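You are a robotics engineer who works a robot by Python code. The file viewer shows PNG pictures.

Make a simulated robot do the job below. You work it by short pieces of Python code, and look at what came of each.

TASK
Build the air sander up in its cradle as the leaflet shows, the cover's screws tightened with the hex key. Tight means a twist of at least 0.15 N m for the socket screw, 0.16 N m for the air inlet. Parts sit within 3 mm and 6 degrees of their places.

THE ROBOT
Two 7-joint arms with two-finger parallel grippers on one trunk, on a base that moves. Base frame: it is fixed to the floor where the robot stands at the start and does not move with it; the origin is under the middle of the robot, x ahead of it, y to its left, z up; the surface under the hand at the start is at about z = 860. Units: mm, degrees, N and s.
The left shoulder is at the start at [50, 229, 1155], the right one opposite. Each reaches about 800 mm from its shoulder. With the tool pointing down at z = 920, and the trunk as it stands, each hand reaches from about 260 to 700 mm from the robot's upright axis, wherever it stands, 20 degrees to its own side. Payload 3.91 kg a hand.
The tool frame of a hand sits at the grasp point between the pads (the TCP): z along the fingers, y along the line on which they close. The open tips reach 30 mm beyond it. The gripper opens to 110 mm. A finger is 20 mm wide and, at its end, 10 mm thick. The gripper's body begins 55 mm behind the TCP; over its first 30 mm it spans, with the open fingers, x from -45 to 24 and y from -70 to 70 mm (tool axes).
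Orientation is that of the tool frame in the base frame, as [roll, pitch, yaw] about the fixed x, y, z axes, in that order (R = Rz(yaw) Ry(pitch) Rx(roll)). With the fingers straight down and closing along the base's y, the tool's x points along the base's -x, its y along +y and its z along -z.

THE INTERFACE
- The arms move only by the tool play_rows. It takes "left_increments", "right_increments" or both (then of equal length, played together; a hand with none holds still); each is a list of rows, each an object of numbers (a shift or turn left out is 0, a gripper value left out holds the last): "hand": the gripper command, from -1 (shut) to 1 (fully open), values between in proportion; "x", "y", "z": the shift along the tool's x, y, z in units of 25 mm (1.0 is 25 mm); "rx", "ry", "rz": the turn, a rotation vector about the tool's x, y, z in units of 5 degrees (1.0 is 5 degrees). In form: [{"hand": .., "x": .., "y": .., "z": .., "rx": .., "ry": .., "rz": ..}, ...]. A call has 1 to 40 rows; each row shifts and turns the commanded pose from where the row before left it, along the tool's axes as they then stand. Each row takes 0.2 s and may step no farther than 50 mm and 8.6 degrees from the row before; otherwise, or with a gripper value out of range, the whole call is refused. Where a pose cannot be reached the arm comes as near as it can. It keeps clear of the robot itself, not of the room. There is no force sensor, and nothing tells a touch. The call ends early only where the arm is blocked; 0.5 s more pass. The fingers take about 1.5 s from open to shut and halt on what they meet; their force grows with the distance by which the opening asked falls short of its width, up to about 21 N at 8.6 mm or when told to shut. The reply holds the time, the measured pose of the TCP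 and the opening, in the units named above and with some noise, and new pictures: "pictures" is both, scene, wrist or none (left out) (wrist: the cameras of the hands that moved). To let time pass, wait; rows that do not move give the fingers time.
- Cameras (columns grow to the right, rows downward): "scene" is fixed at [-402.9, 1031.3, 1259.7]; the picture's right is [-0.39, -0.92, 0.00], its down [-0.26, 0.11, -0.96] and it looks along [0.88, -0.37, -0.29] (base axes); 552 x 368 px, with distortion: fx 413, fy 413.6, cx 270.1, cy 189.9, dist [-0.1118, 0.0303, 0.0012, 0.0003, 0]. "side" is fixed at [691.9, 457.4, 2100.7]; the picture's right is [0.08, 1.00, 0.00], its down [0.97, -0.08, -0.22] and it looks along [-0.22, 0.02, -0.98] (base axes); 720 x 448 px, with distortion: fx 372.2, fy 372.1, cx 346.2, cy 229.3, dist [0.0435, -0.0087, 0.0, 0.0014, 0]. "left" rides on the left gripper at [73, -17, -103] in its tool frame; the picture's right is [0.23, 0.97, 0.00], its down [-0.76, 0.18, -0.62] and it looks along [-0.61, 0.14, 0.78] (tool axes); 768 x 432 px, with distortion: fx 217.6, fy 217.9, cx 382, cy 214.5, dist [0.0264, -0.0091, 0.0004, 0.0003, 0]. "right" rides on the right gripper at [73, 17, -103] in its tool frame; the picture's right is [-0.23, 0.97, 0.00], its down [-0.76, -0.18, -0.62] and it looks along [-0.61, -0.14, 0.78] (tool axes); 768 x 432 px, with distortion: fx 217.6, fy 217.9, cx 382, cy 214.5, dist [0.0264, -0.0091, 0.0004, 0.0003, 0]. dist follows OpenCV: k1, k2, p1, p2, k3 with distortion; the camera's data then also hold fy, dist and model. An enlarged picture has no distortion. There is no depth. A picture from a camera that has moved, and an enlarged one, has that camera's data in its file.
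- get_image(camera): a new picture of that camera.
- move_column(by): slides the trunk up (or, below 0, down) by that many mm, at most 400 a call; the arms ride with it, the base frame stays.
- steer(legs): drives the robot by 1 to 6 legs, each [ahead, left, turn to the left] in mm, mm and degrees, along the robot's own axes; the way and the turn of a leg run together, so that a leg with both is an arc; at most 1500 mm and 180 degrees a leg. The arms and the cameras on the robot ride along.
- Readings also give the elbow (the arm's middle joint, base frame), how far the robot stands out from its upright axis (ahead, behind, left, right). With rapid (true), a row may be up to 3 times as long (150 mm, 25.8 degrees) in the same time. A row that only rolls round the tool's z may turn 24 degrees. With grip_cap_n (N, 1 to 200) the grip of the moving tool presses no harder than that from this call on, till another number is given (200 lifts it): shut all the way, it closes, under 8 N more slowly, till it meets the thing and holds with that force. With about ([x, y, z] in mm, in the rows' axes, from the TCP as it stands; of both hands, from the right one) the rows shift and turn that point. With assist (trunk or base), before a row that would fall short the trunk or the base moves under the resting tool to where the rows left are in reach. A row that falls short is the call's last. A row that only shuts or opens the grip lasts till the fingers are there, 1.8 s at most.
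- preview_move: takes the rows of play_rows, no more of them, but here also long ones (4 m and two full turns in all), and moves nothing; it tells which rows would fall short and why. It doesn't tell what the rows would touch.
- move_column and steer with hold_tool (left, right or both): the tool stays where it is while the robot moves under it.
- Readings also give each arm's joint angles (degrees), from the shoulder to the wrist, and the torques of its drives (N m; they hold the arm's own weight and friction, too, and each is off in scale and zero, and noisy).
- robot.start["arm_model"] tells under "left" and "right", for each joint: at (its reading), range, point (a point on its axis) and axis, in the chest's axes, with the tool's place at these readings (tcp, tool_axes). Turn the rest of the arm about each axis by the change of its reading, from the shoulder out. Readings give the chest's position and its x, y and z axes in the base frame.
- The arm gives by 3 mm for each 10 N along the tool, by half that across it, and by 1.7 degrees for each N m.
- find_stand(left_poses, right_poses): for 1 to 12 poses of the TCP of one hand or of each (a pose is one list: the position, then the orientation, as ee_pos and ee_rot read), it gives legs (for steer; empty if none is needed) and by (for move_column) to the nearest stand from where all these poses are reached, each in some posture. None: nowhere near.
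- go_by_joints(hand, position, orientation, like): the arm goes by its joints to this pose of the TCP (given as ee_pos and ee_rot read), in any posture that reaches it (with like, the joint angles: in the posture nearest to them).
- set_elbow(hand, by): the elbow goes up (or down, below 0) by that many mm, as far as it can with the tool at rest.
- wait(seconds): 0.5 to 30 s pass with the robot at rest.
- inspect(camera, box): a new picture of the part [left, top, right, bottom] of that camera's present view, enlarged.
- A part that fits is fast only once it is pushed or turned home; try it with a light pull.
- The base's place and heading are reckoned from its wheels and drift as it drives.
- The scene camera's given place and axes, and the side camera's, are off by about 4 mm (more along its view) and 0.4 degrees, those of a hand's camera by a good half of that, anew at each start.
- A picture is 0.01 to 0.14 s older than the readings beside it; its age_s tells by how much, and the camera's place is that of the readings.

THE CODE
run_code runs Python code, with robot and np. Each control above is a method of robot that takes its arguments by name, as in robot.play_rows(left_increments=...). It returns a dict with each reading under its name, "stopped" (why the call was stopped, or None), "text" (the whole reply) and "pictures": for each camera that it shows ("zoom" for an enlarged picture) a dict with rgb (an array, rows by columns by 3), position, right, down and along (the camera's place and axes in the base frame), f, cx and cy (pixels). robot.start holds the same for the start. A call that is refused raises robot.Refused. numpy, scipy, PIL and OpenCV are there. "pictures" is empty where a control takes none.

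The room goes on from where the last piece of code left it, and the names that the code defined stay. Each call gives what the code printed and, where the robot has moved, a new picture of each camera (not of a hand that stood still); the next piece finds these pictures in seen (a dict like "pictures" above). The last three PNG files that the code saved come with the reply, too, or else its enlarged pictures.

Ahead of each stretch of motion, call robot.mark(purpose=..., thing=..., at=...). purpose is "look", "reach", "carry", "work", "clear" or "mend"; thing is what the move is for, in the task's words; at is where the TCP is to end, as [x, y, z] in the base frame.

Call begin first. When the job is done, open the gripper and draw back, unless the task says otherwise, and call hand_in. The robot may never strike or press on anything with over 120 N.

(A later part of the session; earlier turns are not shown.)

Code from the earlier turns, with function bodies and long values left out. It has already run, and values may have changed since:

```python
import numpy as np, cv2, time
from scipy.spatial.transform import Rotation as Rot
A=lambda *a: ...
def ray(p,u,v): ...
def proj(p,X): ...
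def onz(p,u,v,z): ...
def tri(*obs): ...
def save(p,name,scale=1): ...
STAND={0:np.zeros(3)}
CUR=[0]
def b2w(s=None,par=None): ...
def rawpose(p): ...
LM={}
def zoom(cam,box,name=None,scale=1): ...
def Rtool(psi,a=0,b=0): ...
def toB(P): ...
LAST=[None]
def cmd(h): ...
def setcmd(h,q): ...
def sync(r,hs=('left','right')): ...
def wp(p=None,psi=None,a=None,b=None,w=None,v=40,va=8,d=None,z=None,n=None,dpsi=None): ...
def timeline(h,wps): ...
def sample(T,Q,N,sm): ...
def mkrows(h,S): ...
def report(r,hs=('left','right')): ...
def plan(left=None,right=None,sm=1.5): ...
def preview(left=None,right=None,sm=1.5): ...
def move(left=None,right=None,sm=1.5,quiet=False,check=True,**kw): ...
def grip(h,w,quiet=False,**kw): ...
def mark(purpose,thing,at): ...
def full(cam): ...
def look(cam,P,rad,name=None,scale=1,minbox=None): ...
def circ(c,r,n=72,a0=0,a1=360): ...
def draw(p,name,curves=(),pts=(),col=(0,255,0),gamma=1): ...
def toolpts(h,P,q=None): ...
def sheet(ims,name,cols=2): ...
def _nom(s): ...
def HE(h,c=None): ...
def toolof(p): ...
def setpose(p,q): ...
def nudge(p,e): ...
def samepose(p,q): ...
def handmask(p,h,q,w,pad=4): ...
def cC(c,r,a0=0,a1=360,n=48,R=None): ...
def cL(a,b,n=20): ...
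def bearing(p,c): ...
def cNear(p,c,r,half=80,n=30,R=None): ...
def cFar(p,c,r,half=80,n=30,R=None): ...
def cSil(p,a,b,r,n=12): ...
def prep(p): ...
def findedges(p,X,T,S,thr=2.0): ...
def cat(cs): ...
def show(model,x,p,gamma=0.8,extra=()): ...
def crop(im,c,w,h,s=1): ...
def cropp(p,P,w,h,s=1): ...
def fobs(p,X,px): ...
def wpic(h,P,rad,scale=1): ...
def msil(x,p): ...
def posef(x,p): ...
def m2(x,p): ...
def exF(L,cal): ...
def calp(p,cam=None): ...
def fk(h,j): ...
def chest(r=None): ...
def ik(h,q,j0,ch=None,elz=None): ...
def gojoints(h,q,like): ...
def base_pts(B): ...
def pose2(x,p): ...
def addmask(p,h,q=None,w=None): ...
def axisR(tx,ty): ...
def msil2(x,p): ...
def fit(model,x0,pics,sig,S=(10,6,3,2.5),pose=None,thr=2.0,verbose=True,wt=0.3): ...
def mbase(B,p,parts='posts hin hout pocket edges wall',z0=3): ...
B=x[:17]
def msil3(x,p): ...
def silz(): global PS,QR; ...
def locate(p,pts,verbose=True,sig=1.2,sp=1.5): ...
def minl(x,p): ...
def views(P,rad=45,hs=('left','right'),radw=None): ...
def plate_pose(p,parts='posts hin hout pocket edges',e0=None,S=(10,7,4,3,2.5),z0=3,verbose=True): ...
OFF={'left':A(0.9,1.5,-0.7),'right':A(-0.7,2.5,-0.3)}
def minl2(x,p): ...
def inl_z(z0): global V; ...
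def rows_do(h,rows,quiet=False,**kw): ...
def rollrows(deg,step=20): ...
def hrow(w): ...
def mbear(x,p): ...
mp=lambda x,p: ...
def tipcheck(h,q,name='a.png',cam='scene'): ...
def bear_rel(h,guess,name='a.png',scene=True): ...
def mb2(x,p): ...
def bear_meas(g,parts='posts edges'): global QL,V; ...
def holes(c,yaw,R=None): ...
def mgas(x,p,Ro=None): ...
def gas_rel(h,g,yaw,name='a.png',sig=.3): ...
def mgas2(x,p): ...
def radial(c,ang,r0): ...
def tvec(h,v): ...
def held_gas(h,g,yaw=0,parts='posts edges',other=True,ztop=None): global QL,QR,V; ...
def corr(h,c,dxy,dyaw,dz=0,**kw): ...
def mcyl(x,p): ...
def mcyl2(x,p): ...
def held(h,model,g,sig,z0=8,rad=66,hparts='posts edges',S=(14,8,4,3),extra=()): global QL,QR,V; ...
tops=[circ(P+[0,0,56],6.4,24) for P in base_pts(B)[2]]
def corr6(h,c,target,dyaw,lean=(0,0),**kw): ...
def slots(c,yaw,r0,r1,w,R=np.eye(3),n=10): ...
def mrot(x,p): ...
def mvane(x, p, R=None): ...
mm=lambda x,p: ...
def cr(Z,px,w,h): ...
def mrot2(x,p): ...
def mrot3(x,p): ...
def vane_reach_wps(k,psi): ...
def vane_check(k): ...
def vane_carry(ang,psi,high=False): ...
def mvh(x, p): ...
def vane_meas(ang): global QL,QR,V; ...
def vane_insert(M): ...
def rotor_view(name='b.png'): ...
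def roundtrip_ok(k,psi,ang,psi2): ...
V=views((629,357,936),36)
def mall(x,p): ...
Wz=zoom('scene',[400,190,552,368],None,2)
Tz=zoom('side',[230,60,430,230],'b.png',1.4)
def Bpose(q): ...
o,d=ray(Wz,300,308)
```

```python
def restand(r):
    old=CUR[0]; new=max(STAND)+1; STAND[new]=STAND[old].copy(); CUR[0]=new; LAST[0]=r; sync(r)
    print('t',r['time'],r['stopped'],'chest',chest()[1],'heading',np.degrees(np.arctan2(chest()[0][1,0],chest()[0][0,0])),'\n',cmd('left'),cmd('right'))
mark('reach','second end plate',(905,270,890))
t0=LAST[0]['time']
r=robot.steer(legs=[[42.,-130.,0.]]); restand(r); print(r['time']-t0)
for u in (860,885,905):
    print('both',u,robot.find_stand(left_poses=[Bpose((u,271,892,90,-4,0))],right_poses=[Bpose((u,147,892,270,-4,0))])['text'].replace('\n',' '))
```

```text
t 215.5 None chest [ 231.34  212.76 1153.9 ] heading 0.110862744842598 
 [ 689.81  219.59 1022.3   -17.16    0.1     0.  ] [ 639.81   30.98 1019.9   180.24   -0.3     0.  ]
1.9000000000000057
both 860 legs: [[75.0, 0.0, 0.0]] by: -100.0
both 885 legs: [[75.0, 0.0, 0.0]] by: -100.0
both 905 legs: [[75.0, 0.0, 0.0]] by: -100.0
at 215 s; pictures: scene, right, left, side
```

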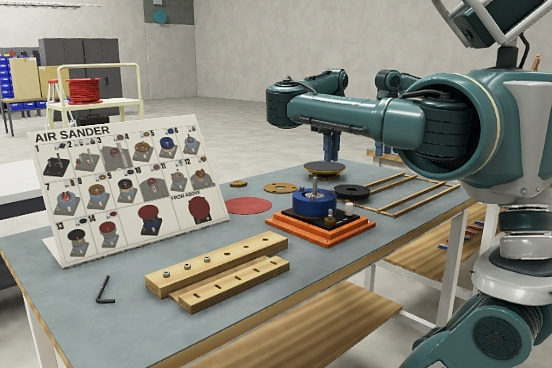

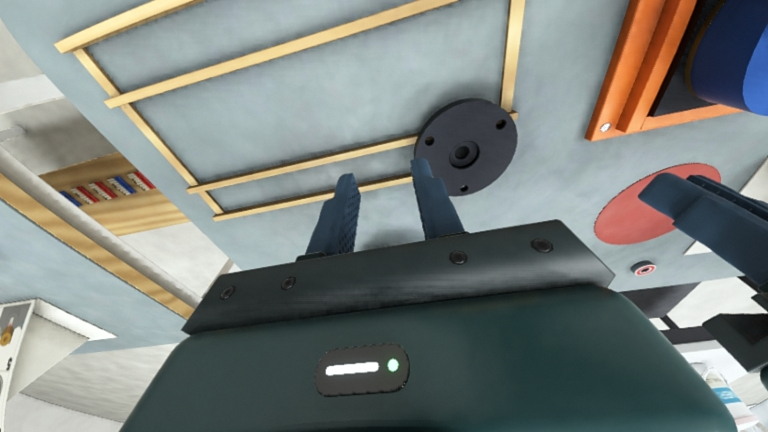

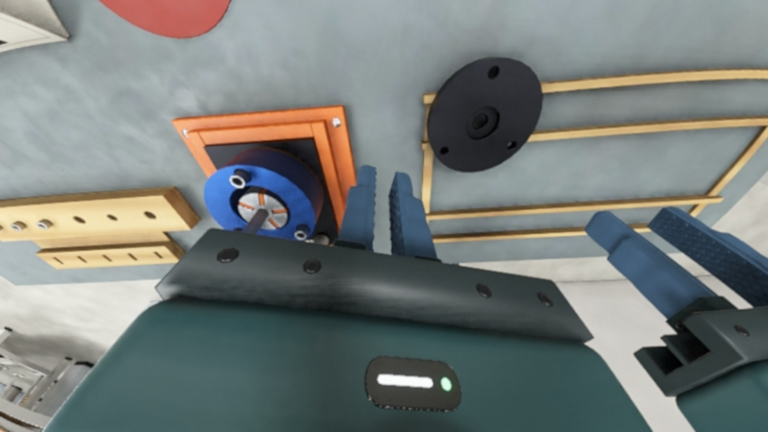

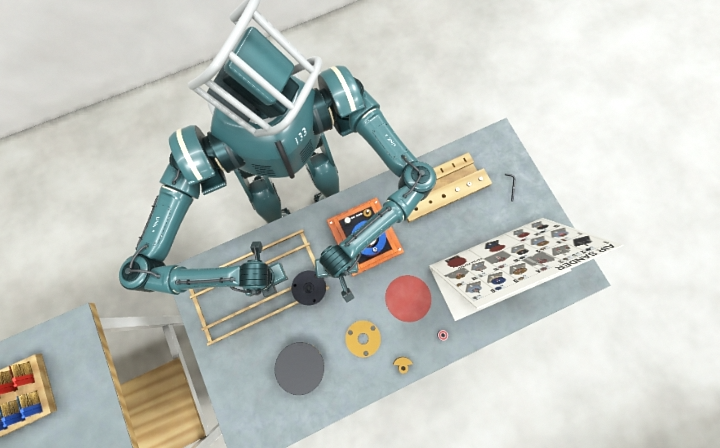

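```python
for u in (780,800,820,840,860,880,900,920,940):
    print(u,robot.find_stand(left_poses=[Bpose((u,440,920,180,0,0))])['text'].replace('\n',' '),'|',robot.find_stand(left_poses=[Bpose((u,440,1000,180,0,0))])['text'].replace('\n',' '))
```

```text
780 legs: [[75.0, 0.0, 0.0]] by: 0.0 | legs: [[75.0, 0.0, 0.0]] by: 0.0
800 legs: [[75.0, 0.0, 0.0]] by: 0.0 | legs: [[75.0, 0.0, 0.0]] by: 0.0
820 legs: [[75.0, 0.0, 0.0]] by: 0.0 | legs: [[75.0, 0.0, 0.0]] by: 0.0
840 legs: [[75.0, 0.0, 0.0]] by: 0.0 | legs: [[75.0, 0.0, 0.0]] by: 0.0
860 legs: [[0.0, 0.0, -30.0]] by: 0.0 | legs: [[0.0, 0.0, -30.0]] by: 0.0
880 legs: [[0.0, 0.0, -30.0]] by: 0.0 | legs: [[0.0, 0.0, -30.0]] by: 0.0
900 legs: [[0.0, 0.0, -30.0]] by: 0.0 | legs: [[0.0, 0.0, -30.0]] by: 0.0
920 legs: [[0.0, 0.0, -30.0]] by: 0.0 | legs: [[0.0, 0.0, -30.0]] by: 0.0
940 legs: [[0.0, 225.0, 0.0], [0.0, 0.0, -90.0]] by: 0.0 | legs: [[0.0, 225.0, 0.0], [0.0, 0.0, -90.0]] by: 0.0
at 215 s; pictures: scene, side
```

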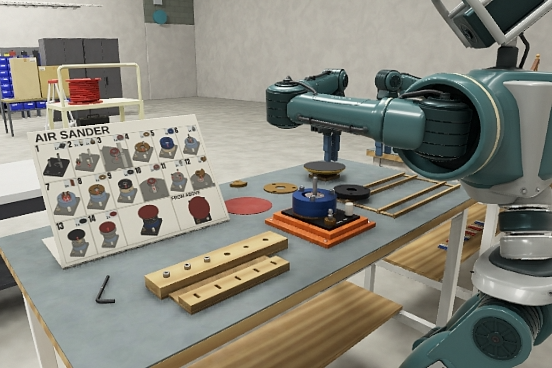

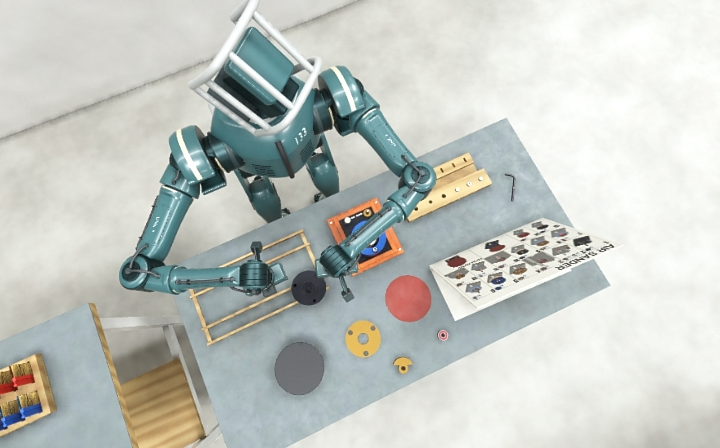

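```python
t0=LAST[0]['time']
r=robot.steer(legs=[[73.,0.,0.]]); restand(r); print(r['time']-t0)
SG=look('scene',(905,209,864),45,None,2); TG=look('side',(905,209,864),80,None,1.5)
xg2=fit(mgas2,[905.4,209.1,864,-14,0,0],[SG,TG],[3,3,2,3,.01,.01],S=(10,6,4,3))
SC=look('scene',(689,117,886),45,None,2); TC=look('side',(689,117,886),80,None,1.5)
def mcov(x,p,d=(55.75,17.1,4.9,14.5,7.5,6)):
    c=A(x[:3]); R=axisR(x[4],x[5]); cs=[cC(c,d[0],n=90,R=R),cC(c,d[1],n=40,R=R)]+[cC(h,d[2],n=20,R=R) for h in holes(c,x[3],R)]
    if p['cam']=='scene': cs+=[cNear(p,c-R[:,2]*d[3],d[0],70,R=R)]+cSil(p,c,c-R[:,2]*d[3],d[0],8)
    return cs
xc=fit(lambda x,p:mcov(x,p,np.r_[x[6:],7.5,6]),[688.7,117.3,886,0,0,0,55.75,17.1,5,14.5],[SC,TC],[3,3,2,3,.01,.01,.3,.5,1,2],S=(10,6,4,3))
sheet([crop(show(mgas2,xg2,p),proj(p,xg2[:3]),640,500) for p in (SG,TG)]+[crop(show(lambda x,p:mcov(x,p,np.r_[x[6:],7.5,6]),xc,p),proj(p,xc[:3]),640,500) for p in (SC,TC)],'a.png')
```

```text
t 217.0 None chest [ 304.18  211.52 1153.6 ] heading 0.1289778829399066 
 [ 761.66  219.13 1022.7   -17.16    0.1     0.  ] [ 713.77   31.68 1020.2   180.24   -0.3     0.  ]
1.5
fit [906.14 209.2  863.65 -14.32  -0.     0.  ] 
   +- [0.13 0.13 0.11 0.24 0.01 0.01] | n 423 of 434 inl 0.76 med 0.48
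fit [689.24 117.45 885.6    0.07  -0.     0.    55.79  17.     5.14  15.  ] 
   +- [0.13 0.14 0.11 0.28 0.01 0.01 0.13 0.18 0.15 0.32] | n 386 of 426 inl 0.75 med 0.42
at 217 s; pictures: scene, right, left, side, a.png
```

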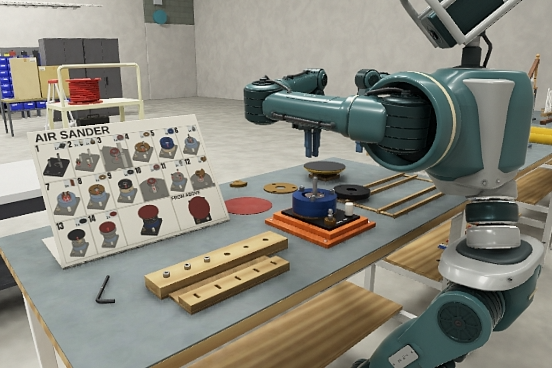

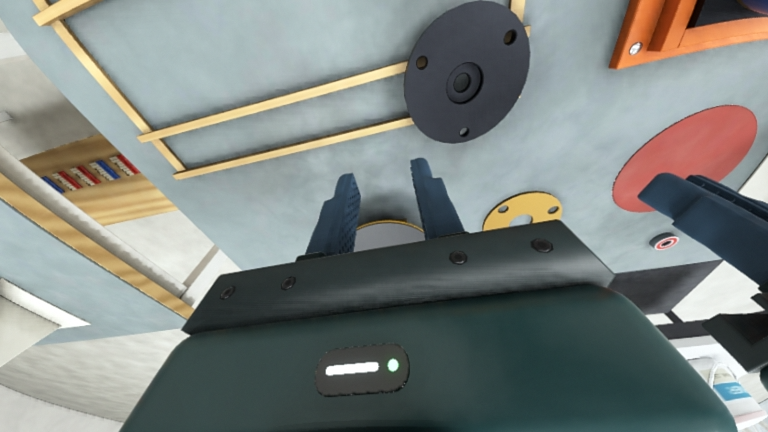

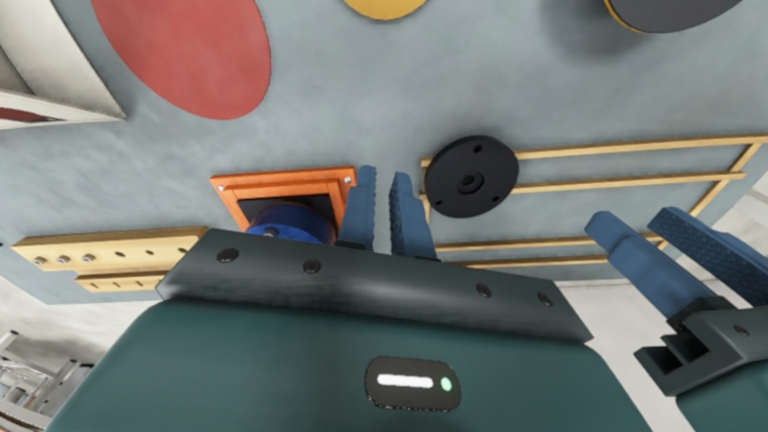

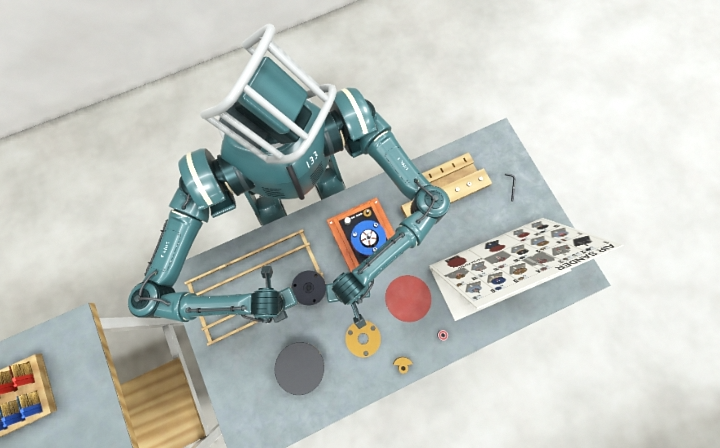

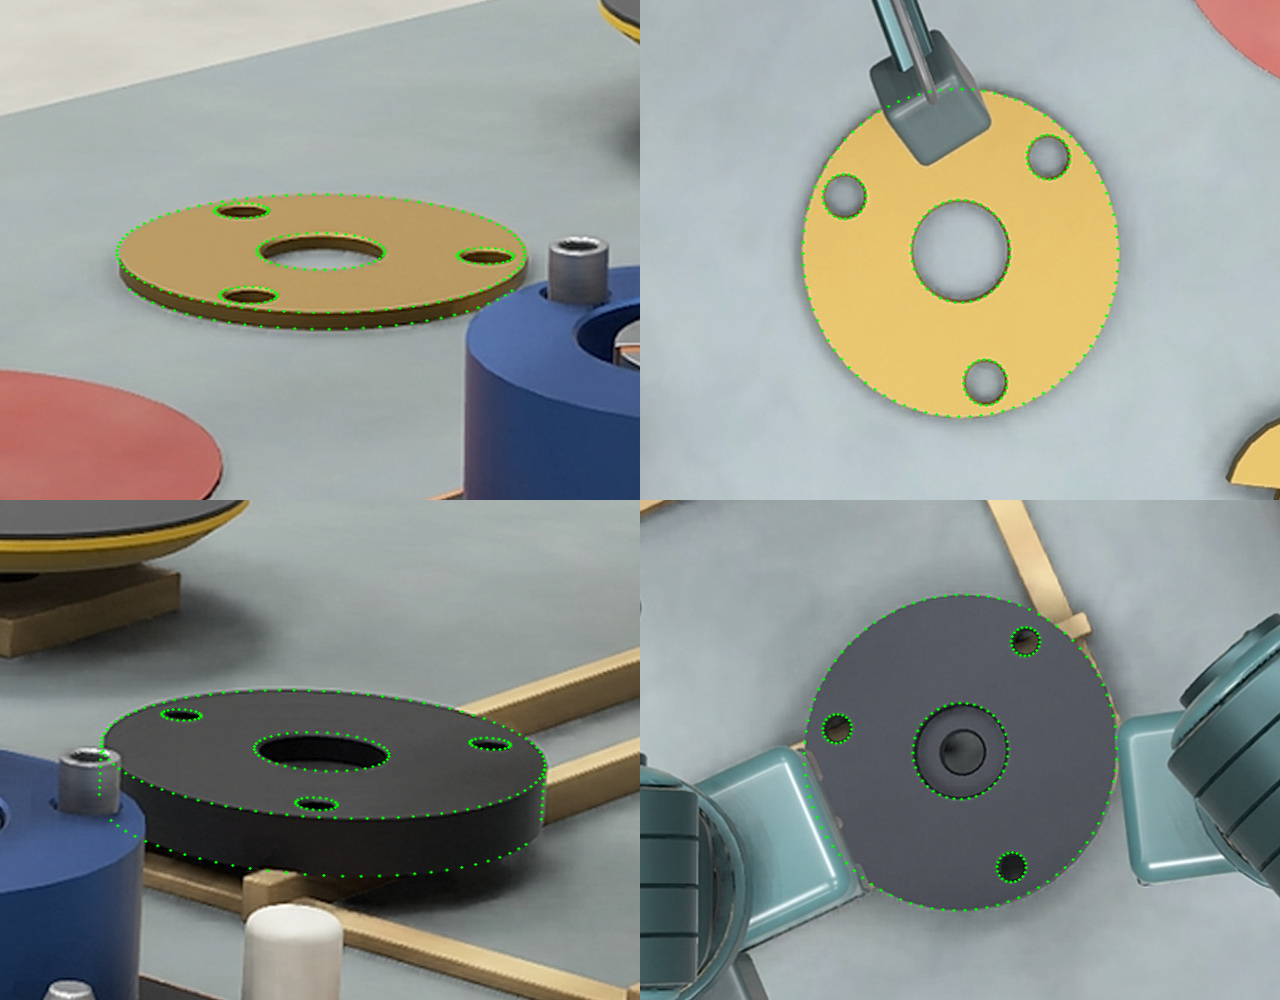

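```python
G2=xg2.copy(); CV=xc[:6].copy()
mcov2=lambda x,p:mcov(x,p,(55.79,17.0,5.1,14.8,7.5,6))
def cam_on(h,model,P,rad,S=(25,14,8,4,3),sig=3,name=None,e0=None):
    p=wpic(h,P,rad,1.5); p['cam0']=p['position'].copy()
    e=fit(lambda x,p:model(p),np.zeros(6) if e0 is None else e0,[p],[sig,sig,1,.08,.08,.3],S=S,pose=lambda x,p:nudge(p,x))
    q=nudge(p,e); print(h,'tool',toolof(q),'-cmd',toolof(q)-cmd(h)); return q,cv2.resize(show(lambda x,p:model(p),0,q),(768,435),interpolation=cv2.INTER_AREA)
ims=[]
for h in ('left','right'):
    q,im=cam_on(h,lambda p:mcov2(CV,p)+[cC(LM['sFR']-[0,0,0.5],4.6,n=24),cC(LM['sFL']-[0,0,0.5],4.6,n=24)],(700,190,880),130); ims.append(im)
sheet(ims,'a.png')
```

```text
fit [-2.79  0.31  0.39 -0.    0.02 -0.  ] 
   +- [0.58 0.68 0.57 0.08 0.08 0.2 ] | n 200 of 238 inl 0.60 med 0.54
left tool [ 761.72  222.41 1022.53  -17.37    0.18    0.06] -cmd [ 0.06  3.29 -0.17 -0.21  0.08  0.06]
fit [-1.14  0.45 -0.37 -0.01  0.01 -0.05] 
   +- [0.42 0.39 0.5  0.08 0.08 0.14] | n 213 of 238 inl 0.89 med 0.27
right tool [ 712.33   34.11 1019.89  180.28   -0.13   -0.02] -cmd [-1.44  2.43 -0.31  0.04  0.17 -0.02]
at 217 s; pictures: a.png
```

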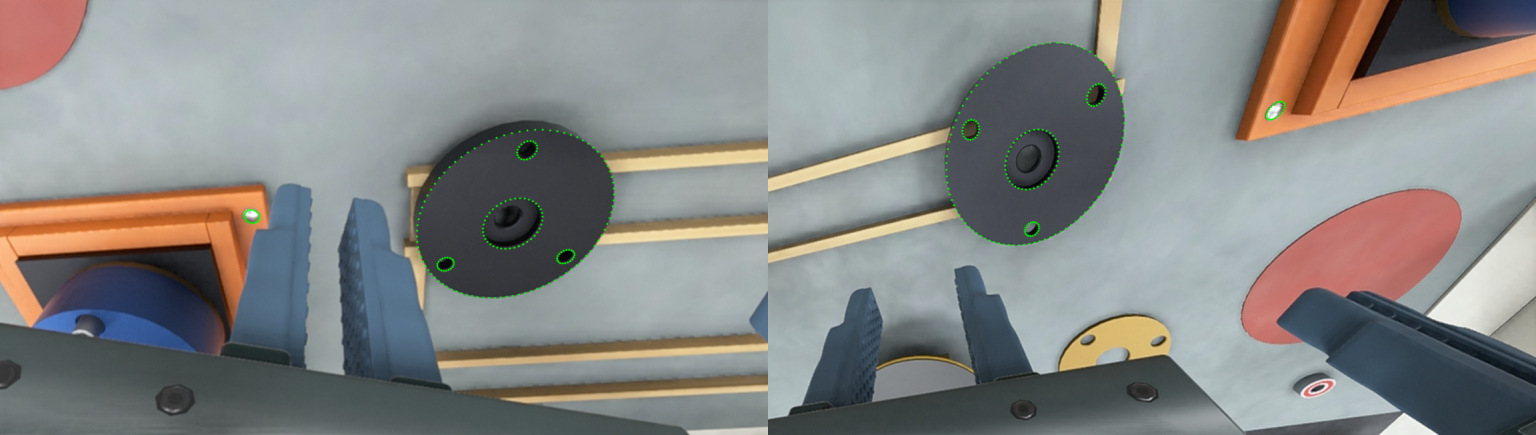

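```python
OFF['left']=A(0.1,3.0,-0.3); OFF['right']=A(-1.4,2.4,-0.4)
def bipose(c,phi,rc,tilt,ztip):
    # rc: radial distance of the fingers' inner tip corners; ztip: height of these corners
    out={}
    for h,ps in (('left',phi),('right',phi+180)):
        R=Rtool(ps,-tilt,0); k=A(c[0]+rc*np.cos(np.radians(ps)),c[1]+rc*np.sin(np.radians(ps)),ztip)
        out[h]=np.r_[k-R@A(-10,0,30)-OFF[h],ps,-tilt,0]
    return out
def biw(poses,**kw):
    return {h:[wp(p=P[h][:3],psi=P[h][3],a=P[h][4],b=P[h][5],v=48,va=8.4,n=n,**kw) for P,n in poses] for h in('left','right')}
for tilt in (0,2,4,6,9):
    W_=biw([(bipose(G2,83,75,tilt,925),13),(bipose(G2,83,47,tilt,861),4),(bipose(G2,83,47,tilt,1000),4),(bipose(B,97,47,tilt,1000),7),(bipose(B,97,47,tilt,937),2)])
    print(tilt,end=' '); preview(**W_,sm=0)
```

```text
0 30 rows: every row is in reach
2 30 rows: every row is in reach
4 30 rows: every row is in reach
6 30 rows: every row is in reach
9 30 rows: every row is in reach
at 217 s; pictures: scene, side
```

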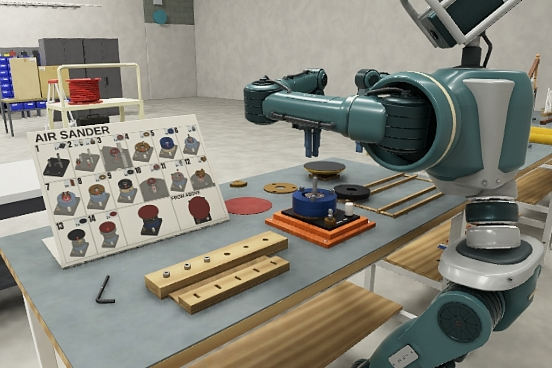

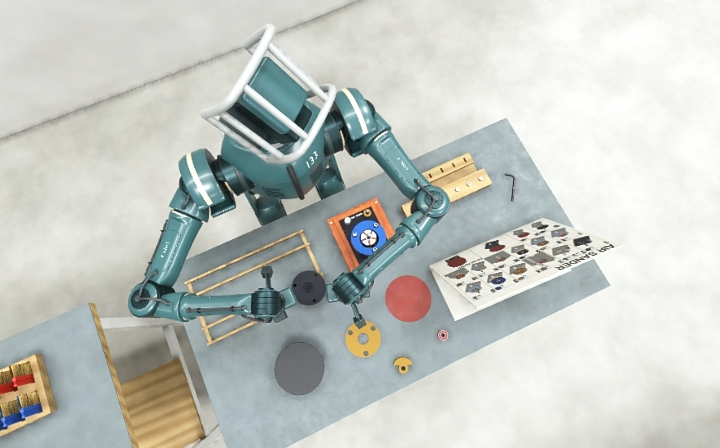

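```python
W_=biw([(bipose(G2,83,75,0,925),13),(bipose(G2,83,15,0,861),4)]); preview(**W_,sm=0)
TILT=4
mark('reach','second end plate',bipose(G2,83,51,TILT,861)['left'][:3])
P1=bipose(G2,83,72,TILT,925); P2=bipose(G2,83,58,TILT,864.5)
W_=biw([(P1,13),(P2,5)],w=44)
r=move(**W_)
def bi_meas(model,g,sig,rad=66,S=(14,8,4,3),name='a.png',es=1.5,extra=(),model_fixed=None):
    global V
    V=views(g[:3],rad); n=len(g)
    for h in('left','right'): V[h]=nudge(V[h],np.r_[(cmd(h)[:3]+OFF[h]-toolof(V[h])[:3])*.6,0,0,0])
    ps=lambda x,p:nudge(p,np.r_[x[n:n+3],0,0,0]) if p['cam']=='left' else nudge(p,np.r_[x[n+3:n+6],0,0,0]) if p['cam']=='right' else p
    for p in V.values(): p['cam0']=p['position'].copy()
    x=fit(lambda x,p:model(x[:n],p),np.r_[g,np.zeros(6)],list(V.values()),np.r_[sig,[es]*6],S=S,pose=ps)
    Q={}
    for k in V:
        V[k]=ps(x,V[k])
        if k!='scene':
            q=toolof(V[k]); Q[k]=q; w=LAST[0][k+'_width']; K=toolpts(k,[(-10,-w/2,30),(-10,w/2,30)],q)
            print(k,'-cmd',q-cmd(k),'corner r',np.linalg.norm(K[:,:2]-x[:2],axis=1),'z',K[:,2])
    sheet([cv2.resize(crop(show(model,x[:n],p,0.8,extra),proj(p,x[:3]),760,640),(570,480),interpolation=cv2.INTER_AREA) for p in V.values()],name,3)
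    return x[:n],Q
x,Q=bi_meas(mgas2,G2,[.2,.2,.2,.3,.01,.01])
```

```text
17 rows: left hand would fall short: row 17 (row 17: the arm would meet the other arm; short by 21.0 mm and 0.0 degrees; another posture of the arm reaches the last pose; with assist the robot looks for a place from which the rows are in reach)
right hand would fall short: row 17 (row 17: the arm would meet the other arm; short by 11.0 mm and 0.0 degrees; another posture of the arm reaches the last pose; with assist the robot looks for a place from which the rows are in reach)
t=221.4 left cmd [914.58 275.74 894.03  83.    -4.     0.  ] err [ 0.96  2.17 -1.23 -0.36 -0.1  -0.1 ] w 43.8 
    j [ 81.    4.3 -85.9  39.4  85.2 -83.2 -62.7] tq [15.48 -0.22  4.66  1.5   0.03  0.01  0.05]
t=221.4 right cmd [899.   137.25 894.13 263.    -4.     0.  ] err [ 0.51 -0.45 -1.33  0.04  0.3  -0.  ] w 44.3 
    j [ 79.   11.  -82.9  52.1  80.9 -84.5 -42.3] tq [23.22 -0.23  6.45  1.42  0.04  0.28  0.28]
fit [906.07 209.12 863.66 -14.29  -0.     0.    -1.02   0.8   -1.23  -0.25  -0.36  -1.11] 
   +- [0.18 0.18 0.11 0.22 0.01 0.01 0.27 0.67 0.7  0.36 0.62 0.71] | n 248 of 636 inl 0.69 med 0.65
left -cmd [ 0.33  2.94 -2.03 -0.41 -0.08 -0.06] corner r [62.07 61.95] z [862.76 862.81]
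right -cmd [-1.33  1.84 -1.32  0.01  0.32  0.01] corner r [62.73 62.6 ] z [863.52 863.51]
at 221 s; pictures: scene, right, left, side, a.png
```

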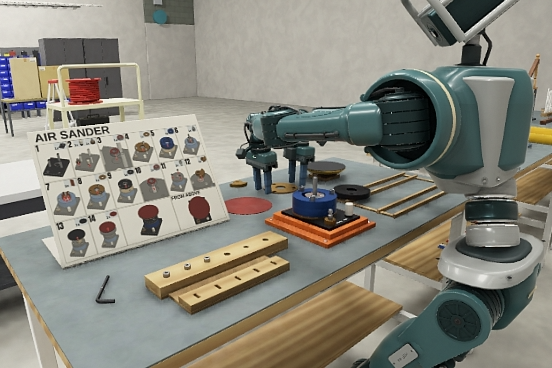

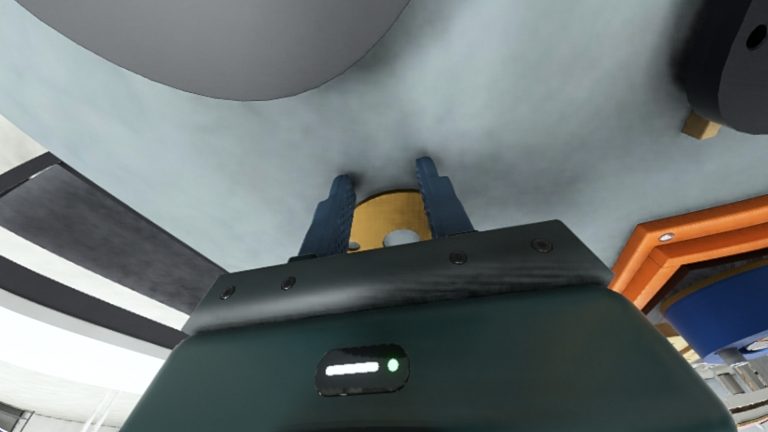

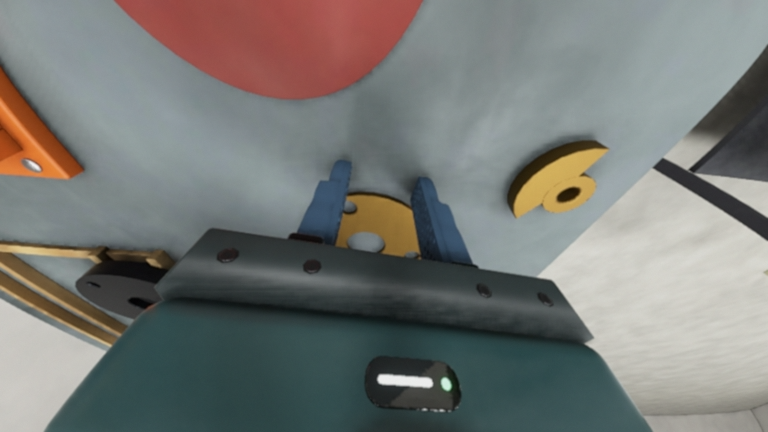

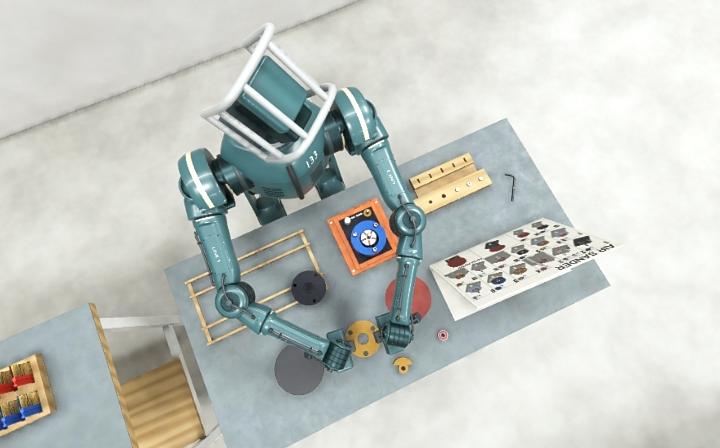

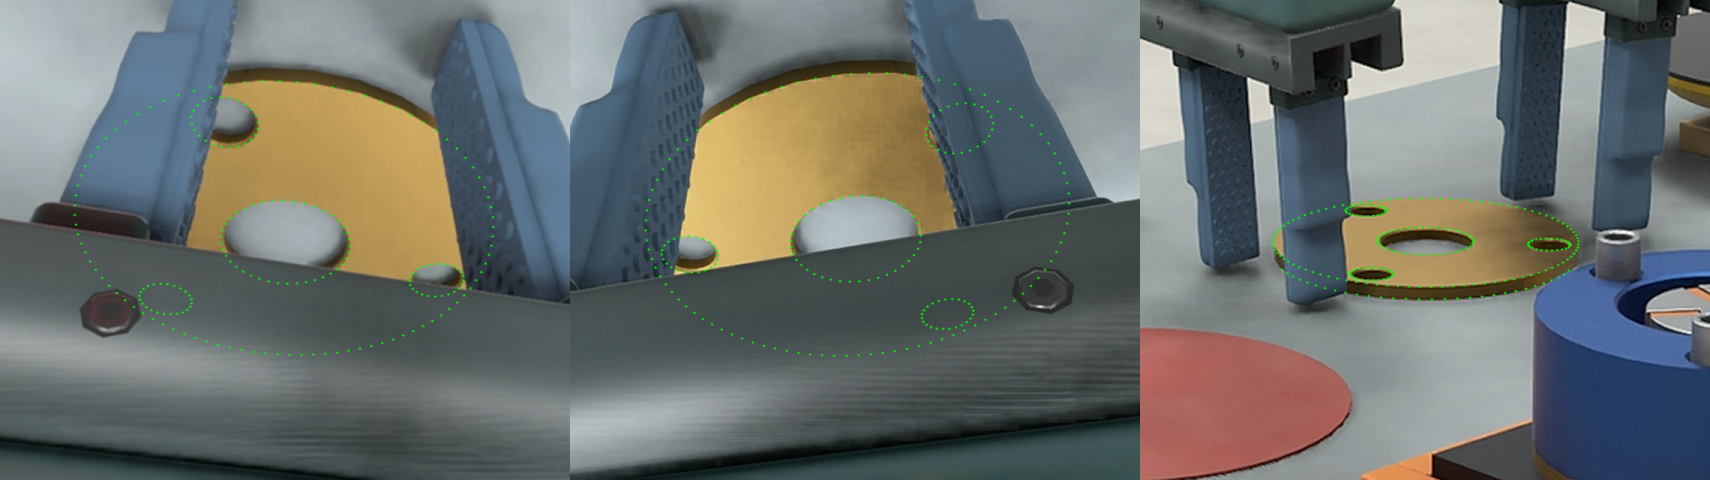

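```python
OFF['left']=A(0.3,2.95,-2.0); OFF['right']=A(-1.3,1.9,-1.3)
r=move(**biw([(bipose(G2,83,55,TILT,860.4),2),(bipose(G2,83,51.5,TILT,860.4),1.5),(bipose(G2,83,47.3,TILT,860.4),2)]),sm=1)
mark('carry','second end plate',bipose(B,97,47,TILT,937)['left'][:3])
r=move(**biw([(bipose(G2,83,47.3,TILT,872),3)]),sm=1.5)
x,Q=bi_meas(mgas2,G2+[0,0,11,0,0,0],[1,1,2,1,1,1])
```

```text
t=222.9 left cmd [913.07 265.17 891.63  83.    -4.     0.  ] err [ 1.23  5.33 -0.33  0.14  0.3  -0.2 ] w 43.9 
    j [ 80.8   3.  -86.   38.4  84.7 -83.1 -62. ] tq [15.24 -4.4   5.17  3.31  1.    0.53 -0.02]
t=222.9 right cmd [900.2  148.37 890.93 263.    -4.     0.  ] err [ 0.22 -2.67  0.67 -0.16  0.7  -0.2 ] w 44.7 
    j [ 78.8   9.2 -83.   50.1  80.5 -84.5 -42.4] tq [23.68 -2.82  7.24  2.92  0.76  1.27  0.26]
t=224.1 left cmd [913.07 265.17 903.23  83.    -4.     0.  ] err [ 1.81  4.6  -1.93  0.14  0.6   0.1 ] w 43.9 
    j [ 81.7   3.  -85.6  38.6  84.8 -84.5 -61.7] tq [16.21 -3.42  6.08  3.84  1.16  0.45  0.1 ]
t=224.1 right cmd [900.2  148.37 902.53 263.    -4.     0.  ] err [-0.   -2.7  -1.93 -0.16  0.8  -0.1 ] w 45.1 
    j [ 79.6   9.3 -82.6  50.6  80.6 -85.6 -42. ] tq [26.17 -3.02  8.52  3.39  1.    1.49  0.22]
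fit [906.2  209.05 873.62 -14.55  -0.11  -0.76  -0.73   1.56  -1.26  -1.31  -1.58  -1.67] 
   +- [0.56 0.56 0.26 0.42 0.23 0.21 0.58 0.75 0.71 0.62 0.79 0.81] | n 209 of 636 inl 0.73 med 0.38
left -cmd [ 0.9   5.69 -3.35  0.06  0.59  0.09] corner r [55.02 55.17] z [870.56 870.49]
right -cmd [-1.46 -0.89 -3.93 -0.03  0.97  0.07] corner r [55.32 55.19] z [869.2  869.14]
at 224 s; pictures: scene, right, left, side, a.png
```

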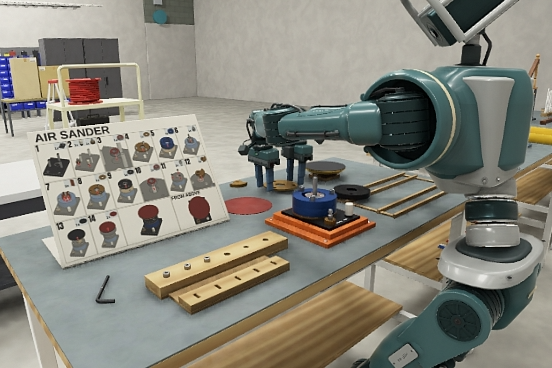

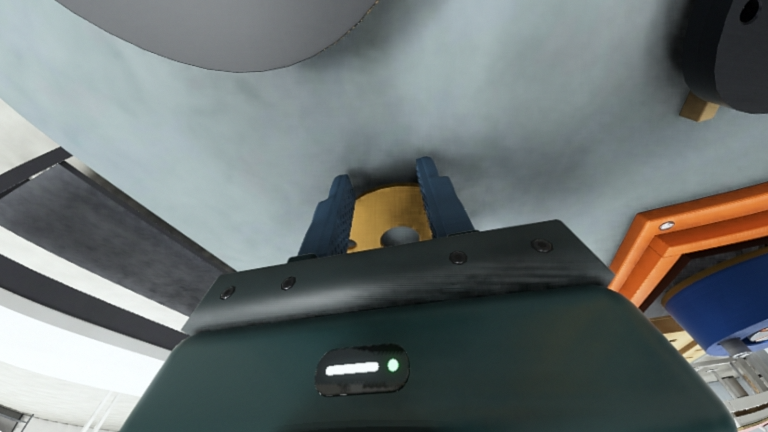

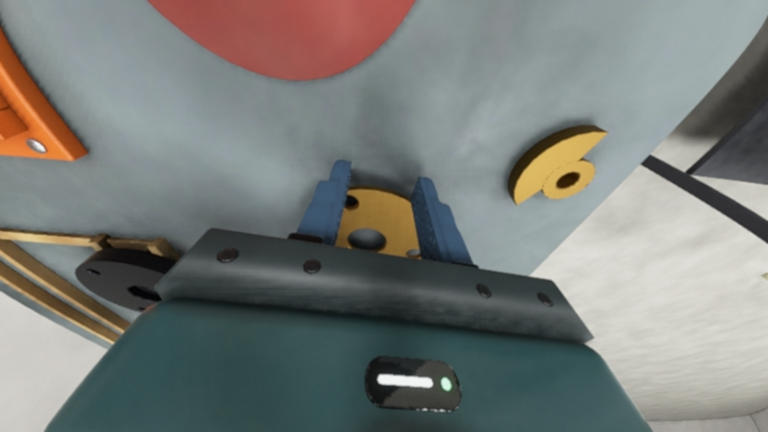

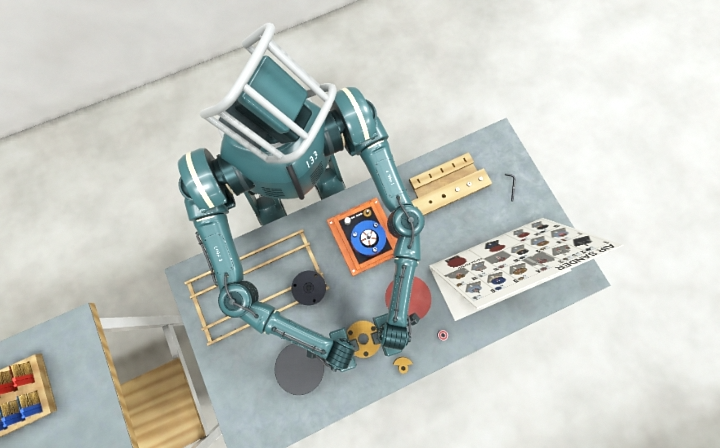

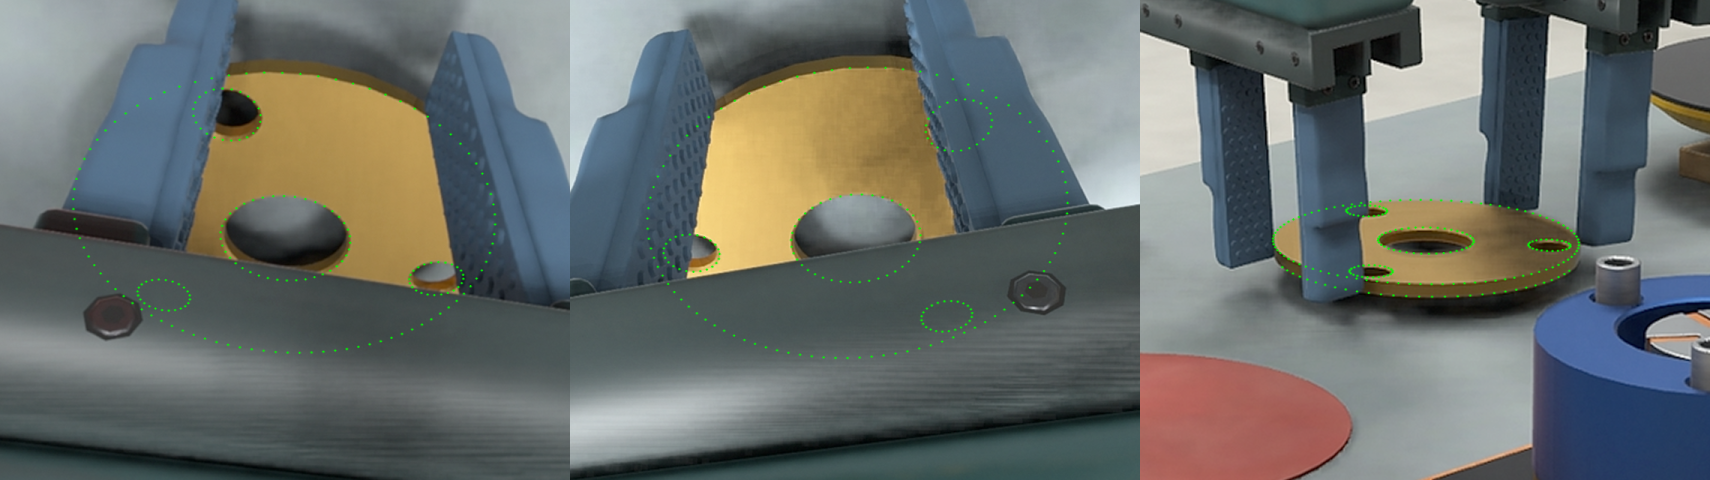

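```python
def bipath(keys,tilt=None):
    # keys: (cx,cy,ztip,phi,rc,n)
    out=[]
    for k in keys: out.append((bipose(k[:2],k[3],k[4],TILT if tilt is None else tilt,k[2]),k[5]))
    return biw(out)
RC=45.8
c0=G2[:2]; c1=B[:2]; keys=[(c0[0],c0[1],880,83,RC,1.5)]
for s,z,n in ((0.1,935,3.5),(0.35,985,4),(0.6,998,3.5),(0.82,998,3.2),(1,998,3.5)):
    c=c0+(c1-c0)*s; keys.append((c[0],c[1],z,83+14.5*s,RC,n))
keys.append((c1[0],c1[1],957,97.5,RC,4))
r=move(**bipath(keys),sm=2.5)
def mfix(p): return mbase(B,p,'posts edges',z0=46)[:6]
def bi_meas2(model,g,sig,rad=66,S=(14,8,4,3),extra=(),fixed=None,side=True):
    global V
    V=views(g[:3],rad); n=len(g)
    for h in('left','right'): V[h]=nudge(V[h],np.r_[(cmd(h)[:3]+OFF[h]-toolof(V[h])[:3])*.4,0,0,0])
    if side:
        V['side']=look('side',g[:3],85,None,1.5)
        for h in('left','right'): addmask(V['side'],h)
    ps=lambda x,p:nudge(p,np.r_[x[n:n+3],0,0,0]) if p['cam']=='left' else nudge(p,np.r_[x[n+3:n+6],0,0,0]) if p['cam']=='right' else nudge(p,SIDE) if p['cam']=='side' else p
    for p in V.values(): p['cam0']=p['position'].copy()
    mm=lambda x,p:model(x[:n],p)+(fixed(p) if fixed else [])
    x=fit(mm,np.r_[g,np.zeros(6)],list(V.values()),np.r_[sig,[2]*6],S=S,pose=ps)
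    for k in V:
        V[k]=ps(x,V[k])
        if k in('left','right'):
            q=toolof(V[k]); w=LAST[0][k+'_width']; K=toolpts(k,[(-10,-w/2,30),(-10,w/2,30)],q)
            print(k,'-cmd',q-cmd(k),'corner r',np.linalg.norm(K[:,:2]-x[:2],axis=1),'z',K[:,2])
    sheet([cv2.resize(crop(show(mm,x,p,0.8,extra),proj(p,x[:3]),760,640),(665,560),interpolation=cv2.INTER_AREA) for p in V.values()],'a.png',2)
    print('offset from base',x[:2]-B[:2]); return x[:n]
SIDE=np.zeros(6)
x=bi_meas2(mgas2,A(B[0],B[1],960,0,0,0),[2,2,2,2,1,1],extra=tops)
```

```text
t=229.8 left cmd [621.09 411.31 988.23  97.5   -4.     0.  ] err [ 2.02  2.83 -1.33 -0.26  0.2   0.2 ] w 43.8 
    j [ 81.9  61.7 -77.8 135.4  91.6 -92.6  -9.5] tq [ 7.61  1.69  5.58  0.75  0.01 -0.02  0.05]
t=229.8 right cmd [637.8  297.61 987.53 277.5   -4.     0.  ] err [ 0.27 -0.55  0.07  0.04  0.1  -0.1 ] w 44.8 
    j [ 83.3   2.8 -81.4 102.2  85.  -95.4   1. ] tq [16.56  0.22  8.03  0.97 -0.04  0.33  0.22]
fit [629.19 356.44 959.88  -0.54   0.22   0.11   0.85   0.23   0.1   -0.24   0.06  -0.09] 
   +- [0.34 0.39 0.32 0.53 0.47 0.37 0.47 0.97 1.04 0.52 1.34 1.34] | n 108 of 838 inl 0.46 med 1.07
left -cmd [ 1.99  2.91 -1.12 -0.5   0.3   0.03] corner r [50.7  51.53] z [957.82 957.8 ]
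right -cmd [-0.94  1.2  -0.9   0.04  0.    0.03] corner r [51.25 51.2 ] z [957.41 957.39]
offset from base [ 0.25 -0.44]
at 230 s; pictures: scene, right, left, side, a.png
```

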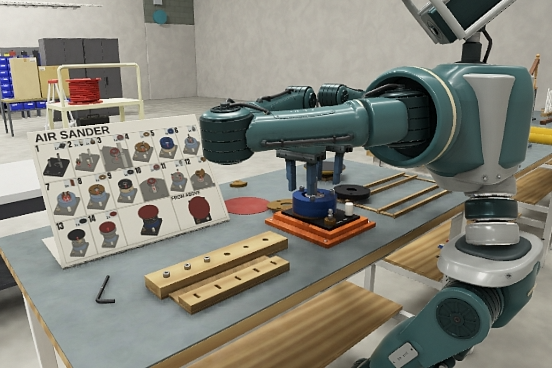

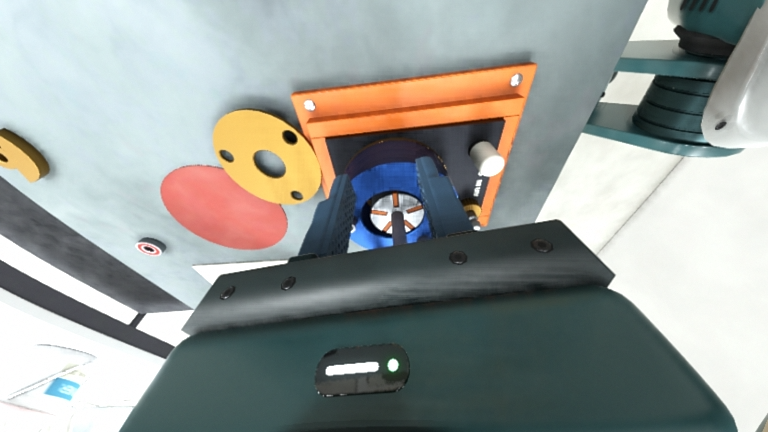

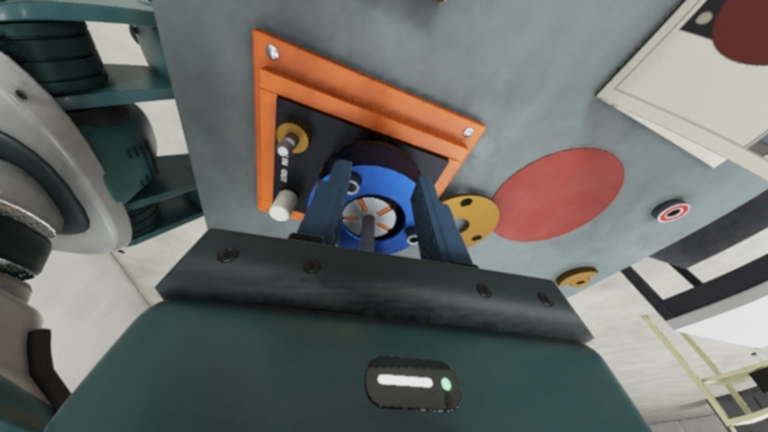

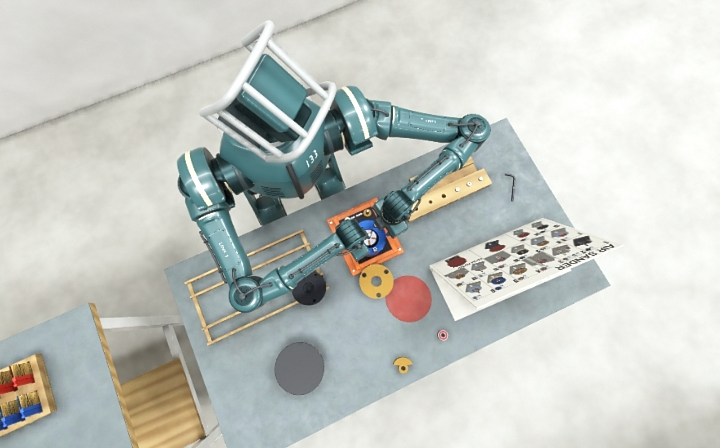

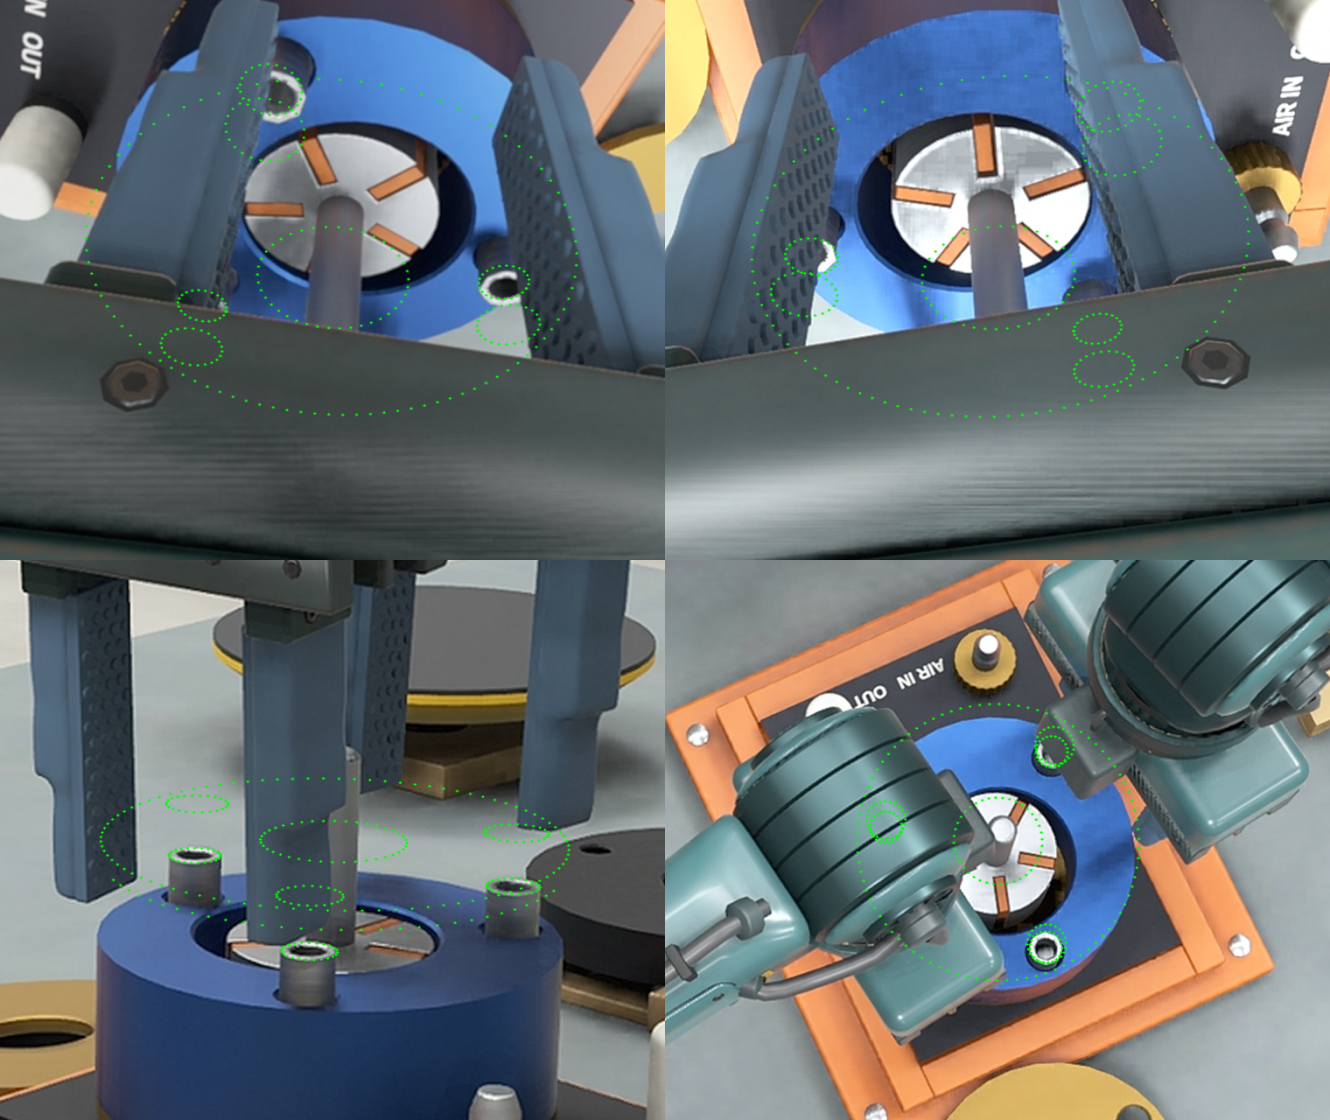

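```python
T=look('side',(790,330,864),130,None,1.6); fs=full('side'); g=onz(fs,376,281,864); print(g)
T2=look('side',g,80,None,1.5); S=look('scene',g,45,None,2); PR=wpic('right',g,90,1.5)
draw(T,'a.png',[circ((853,398,860),75)]); save(S,'b.png'); save(PR,'c.png')
```

```text
[760.71 325.88 864.  ]
at 230 s; pictures: a.png, b.png, c.png
```

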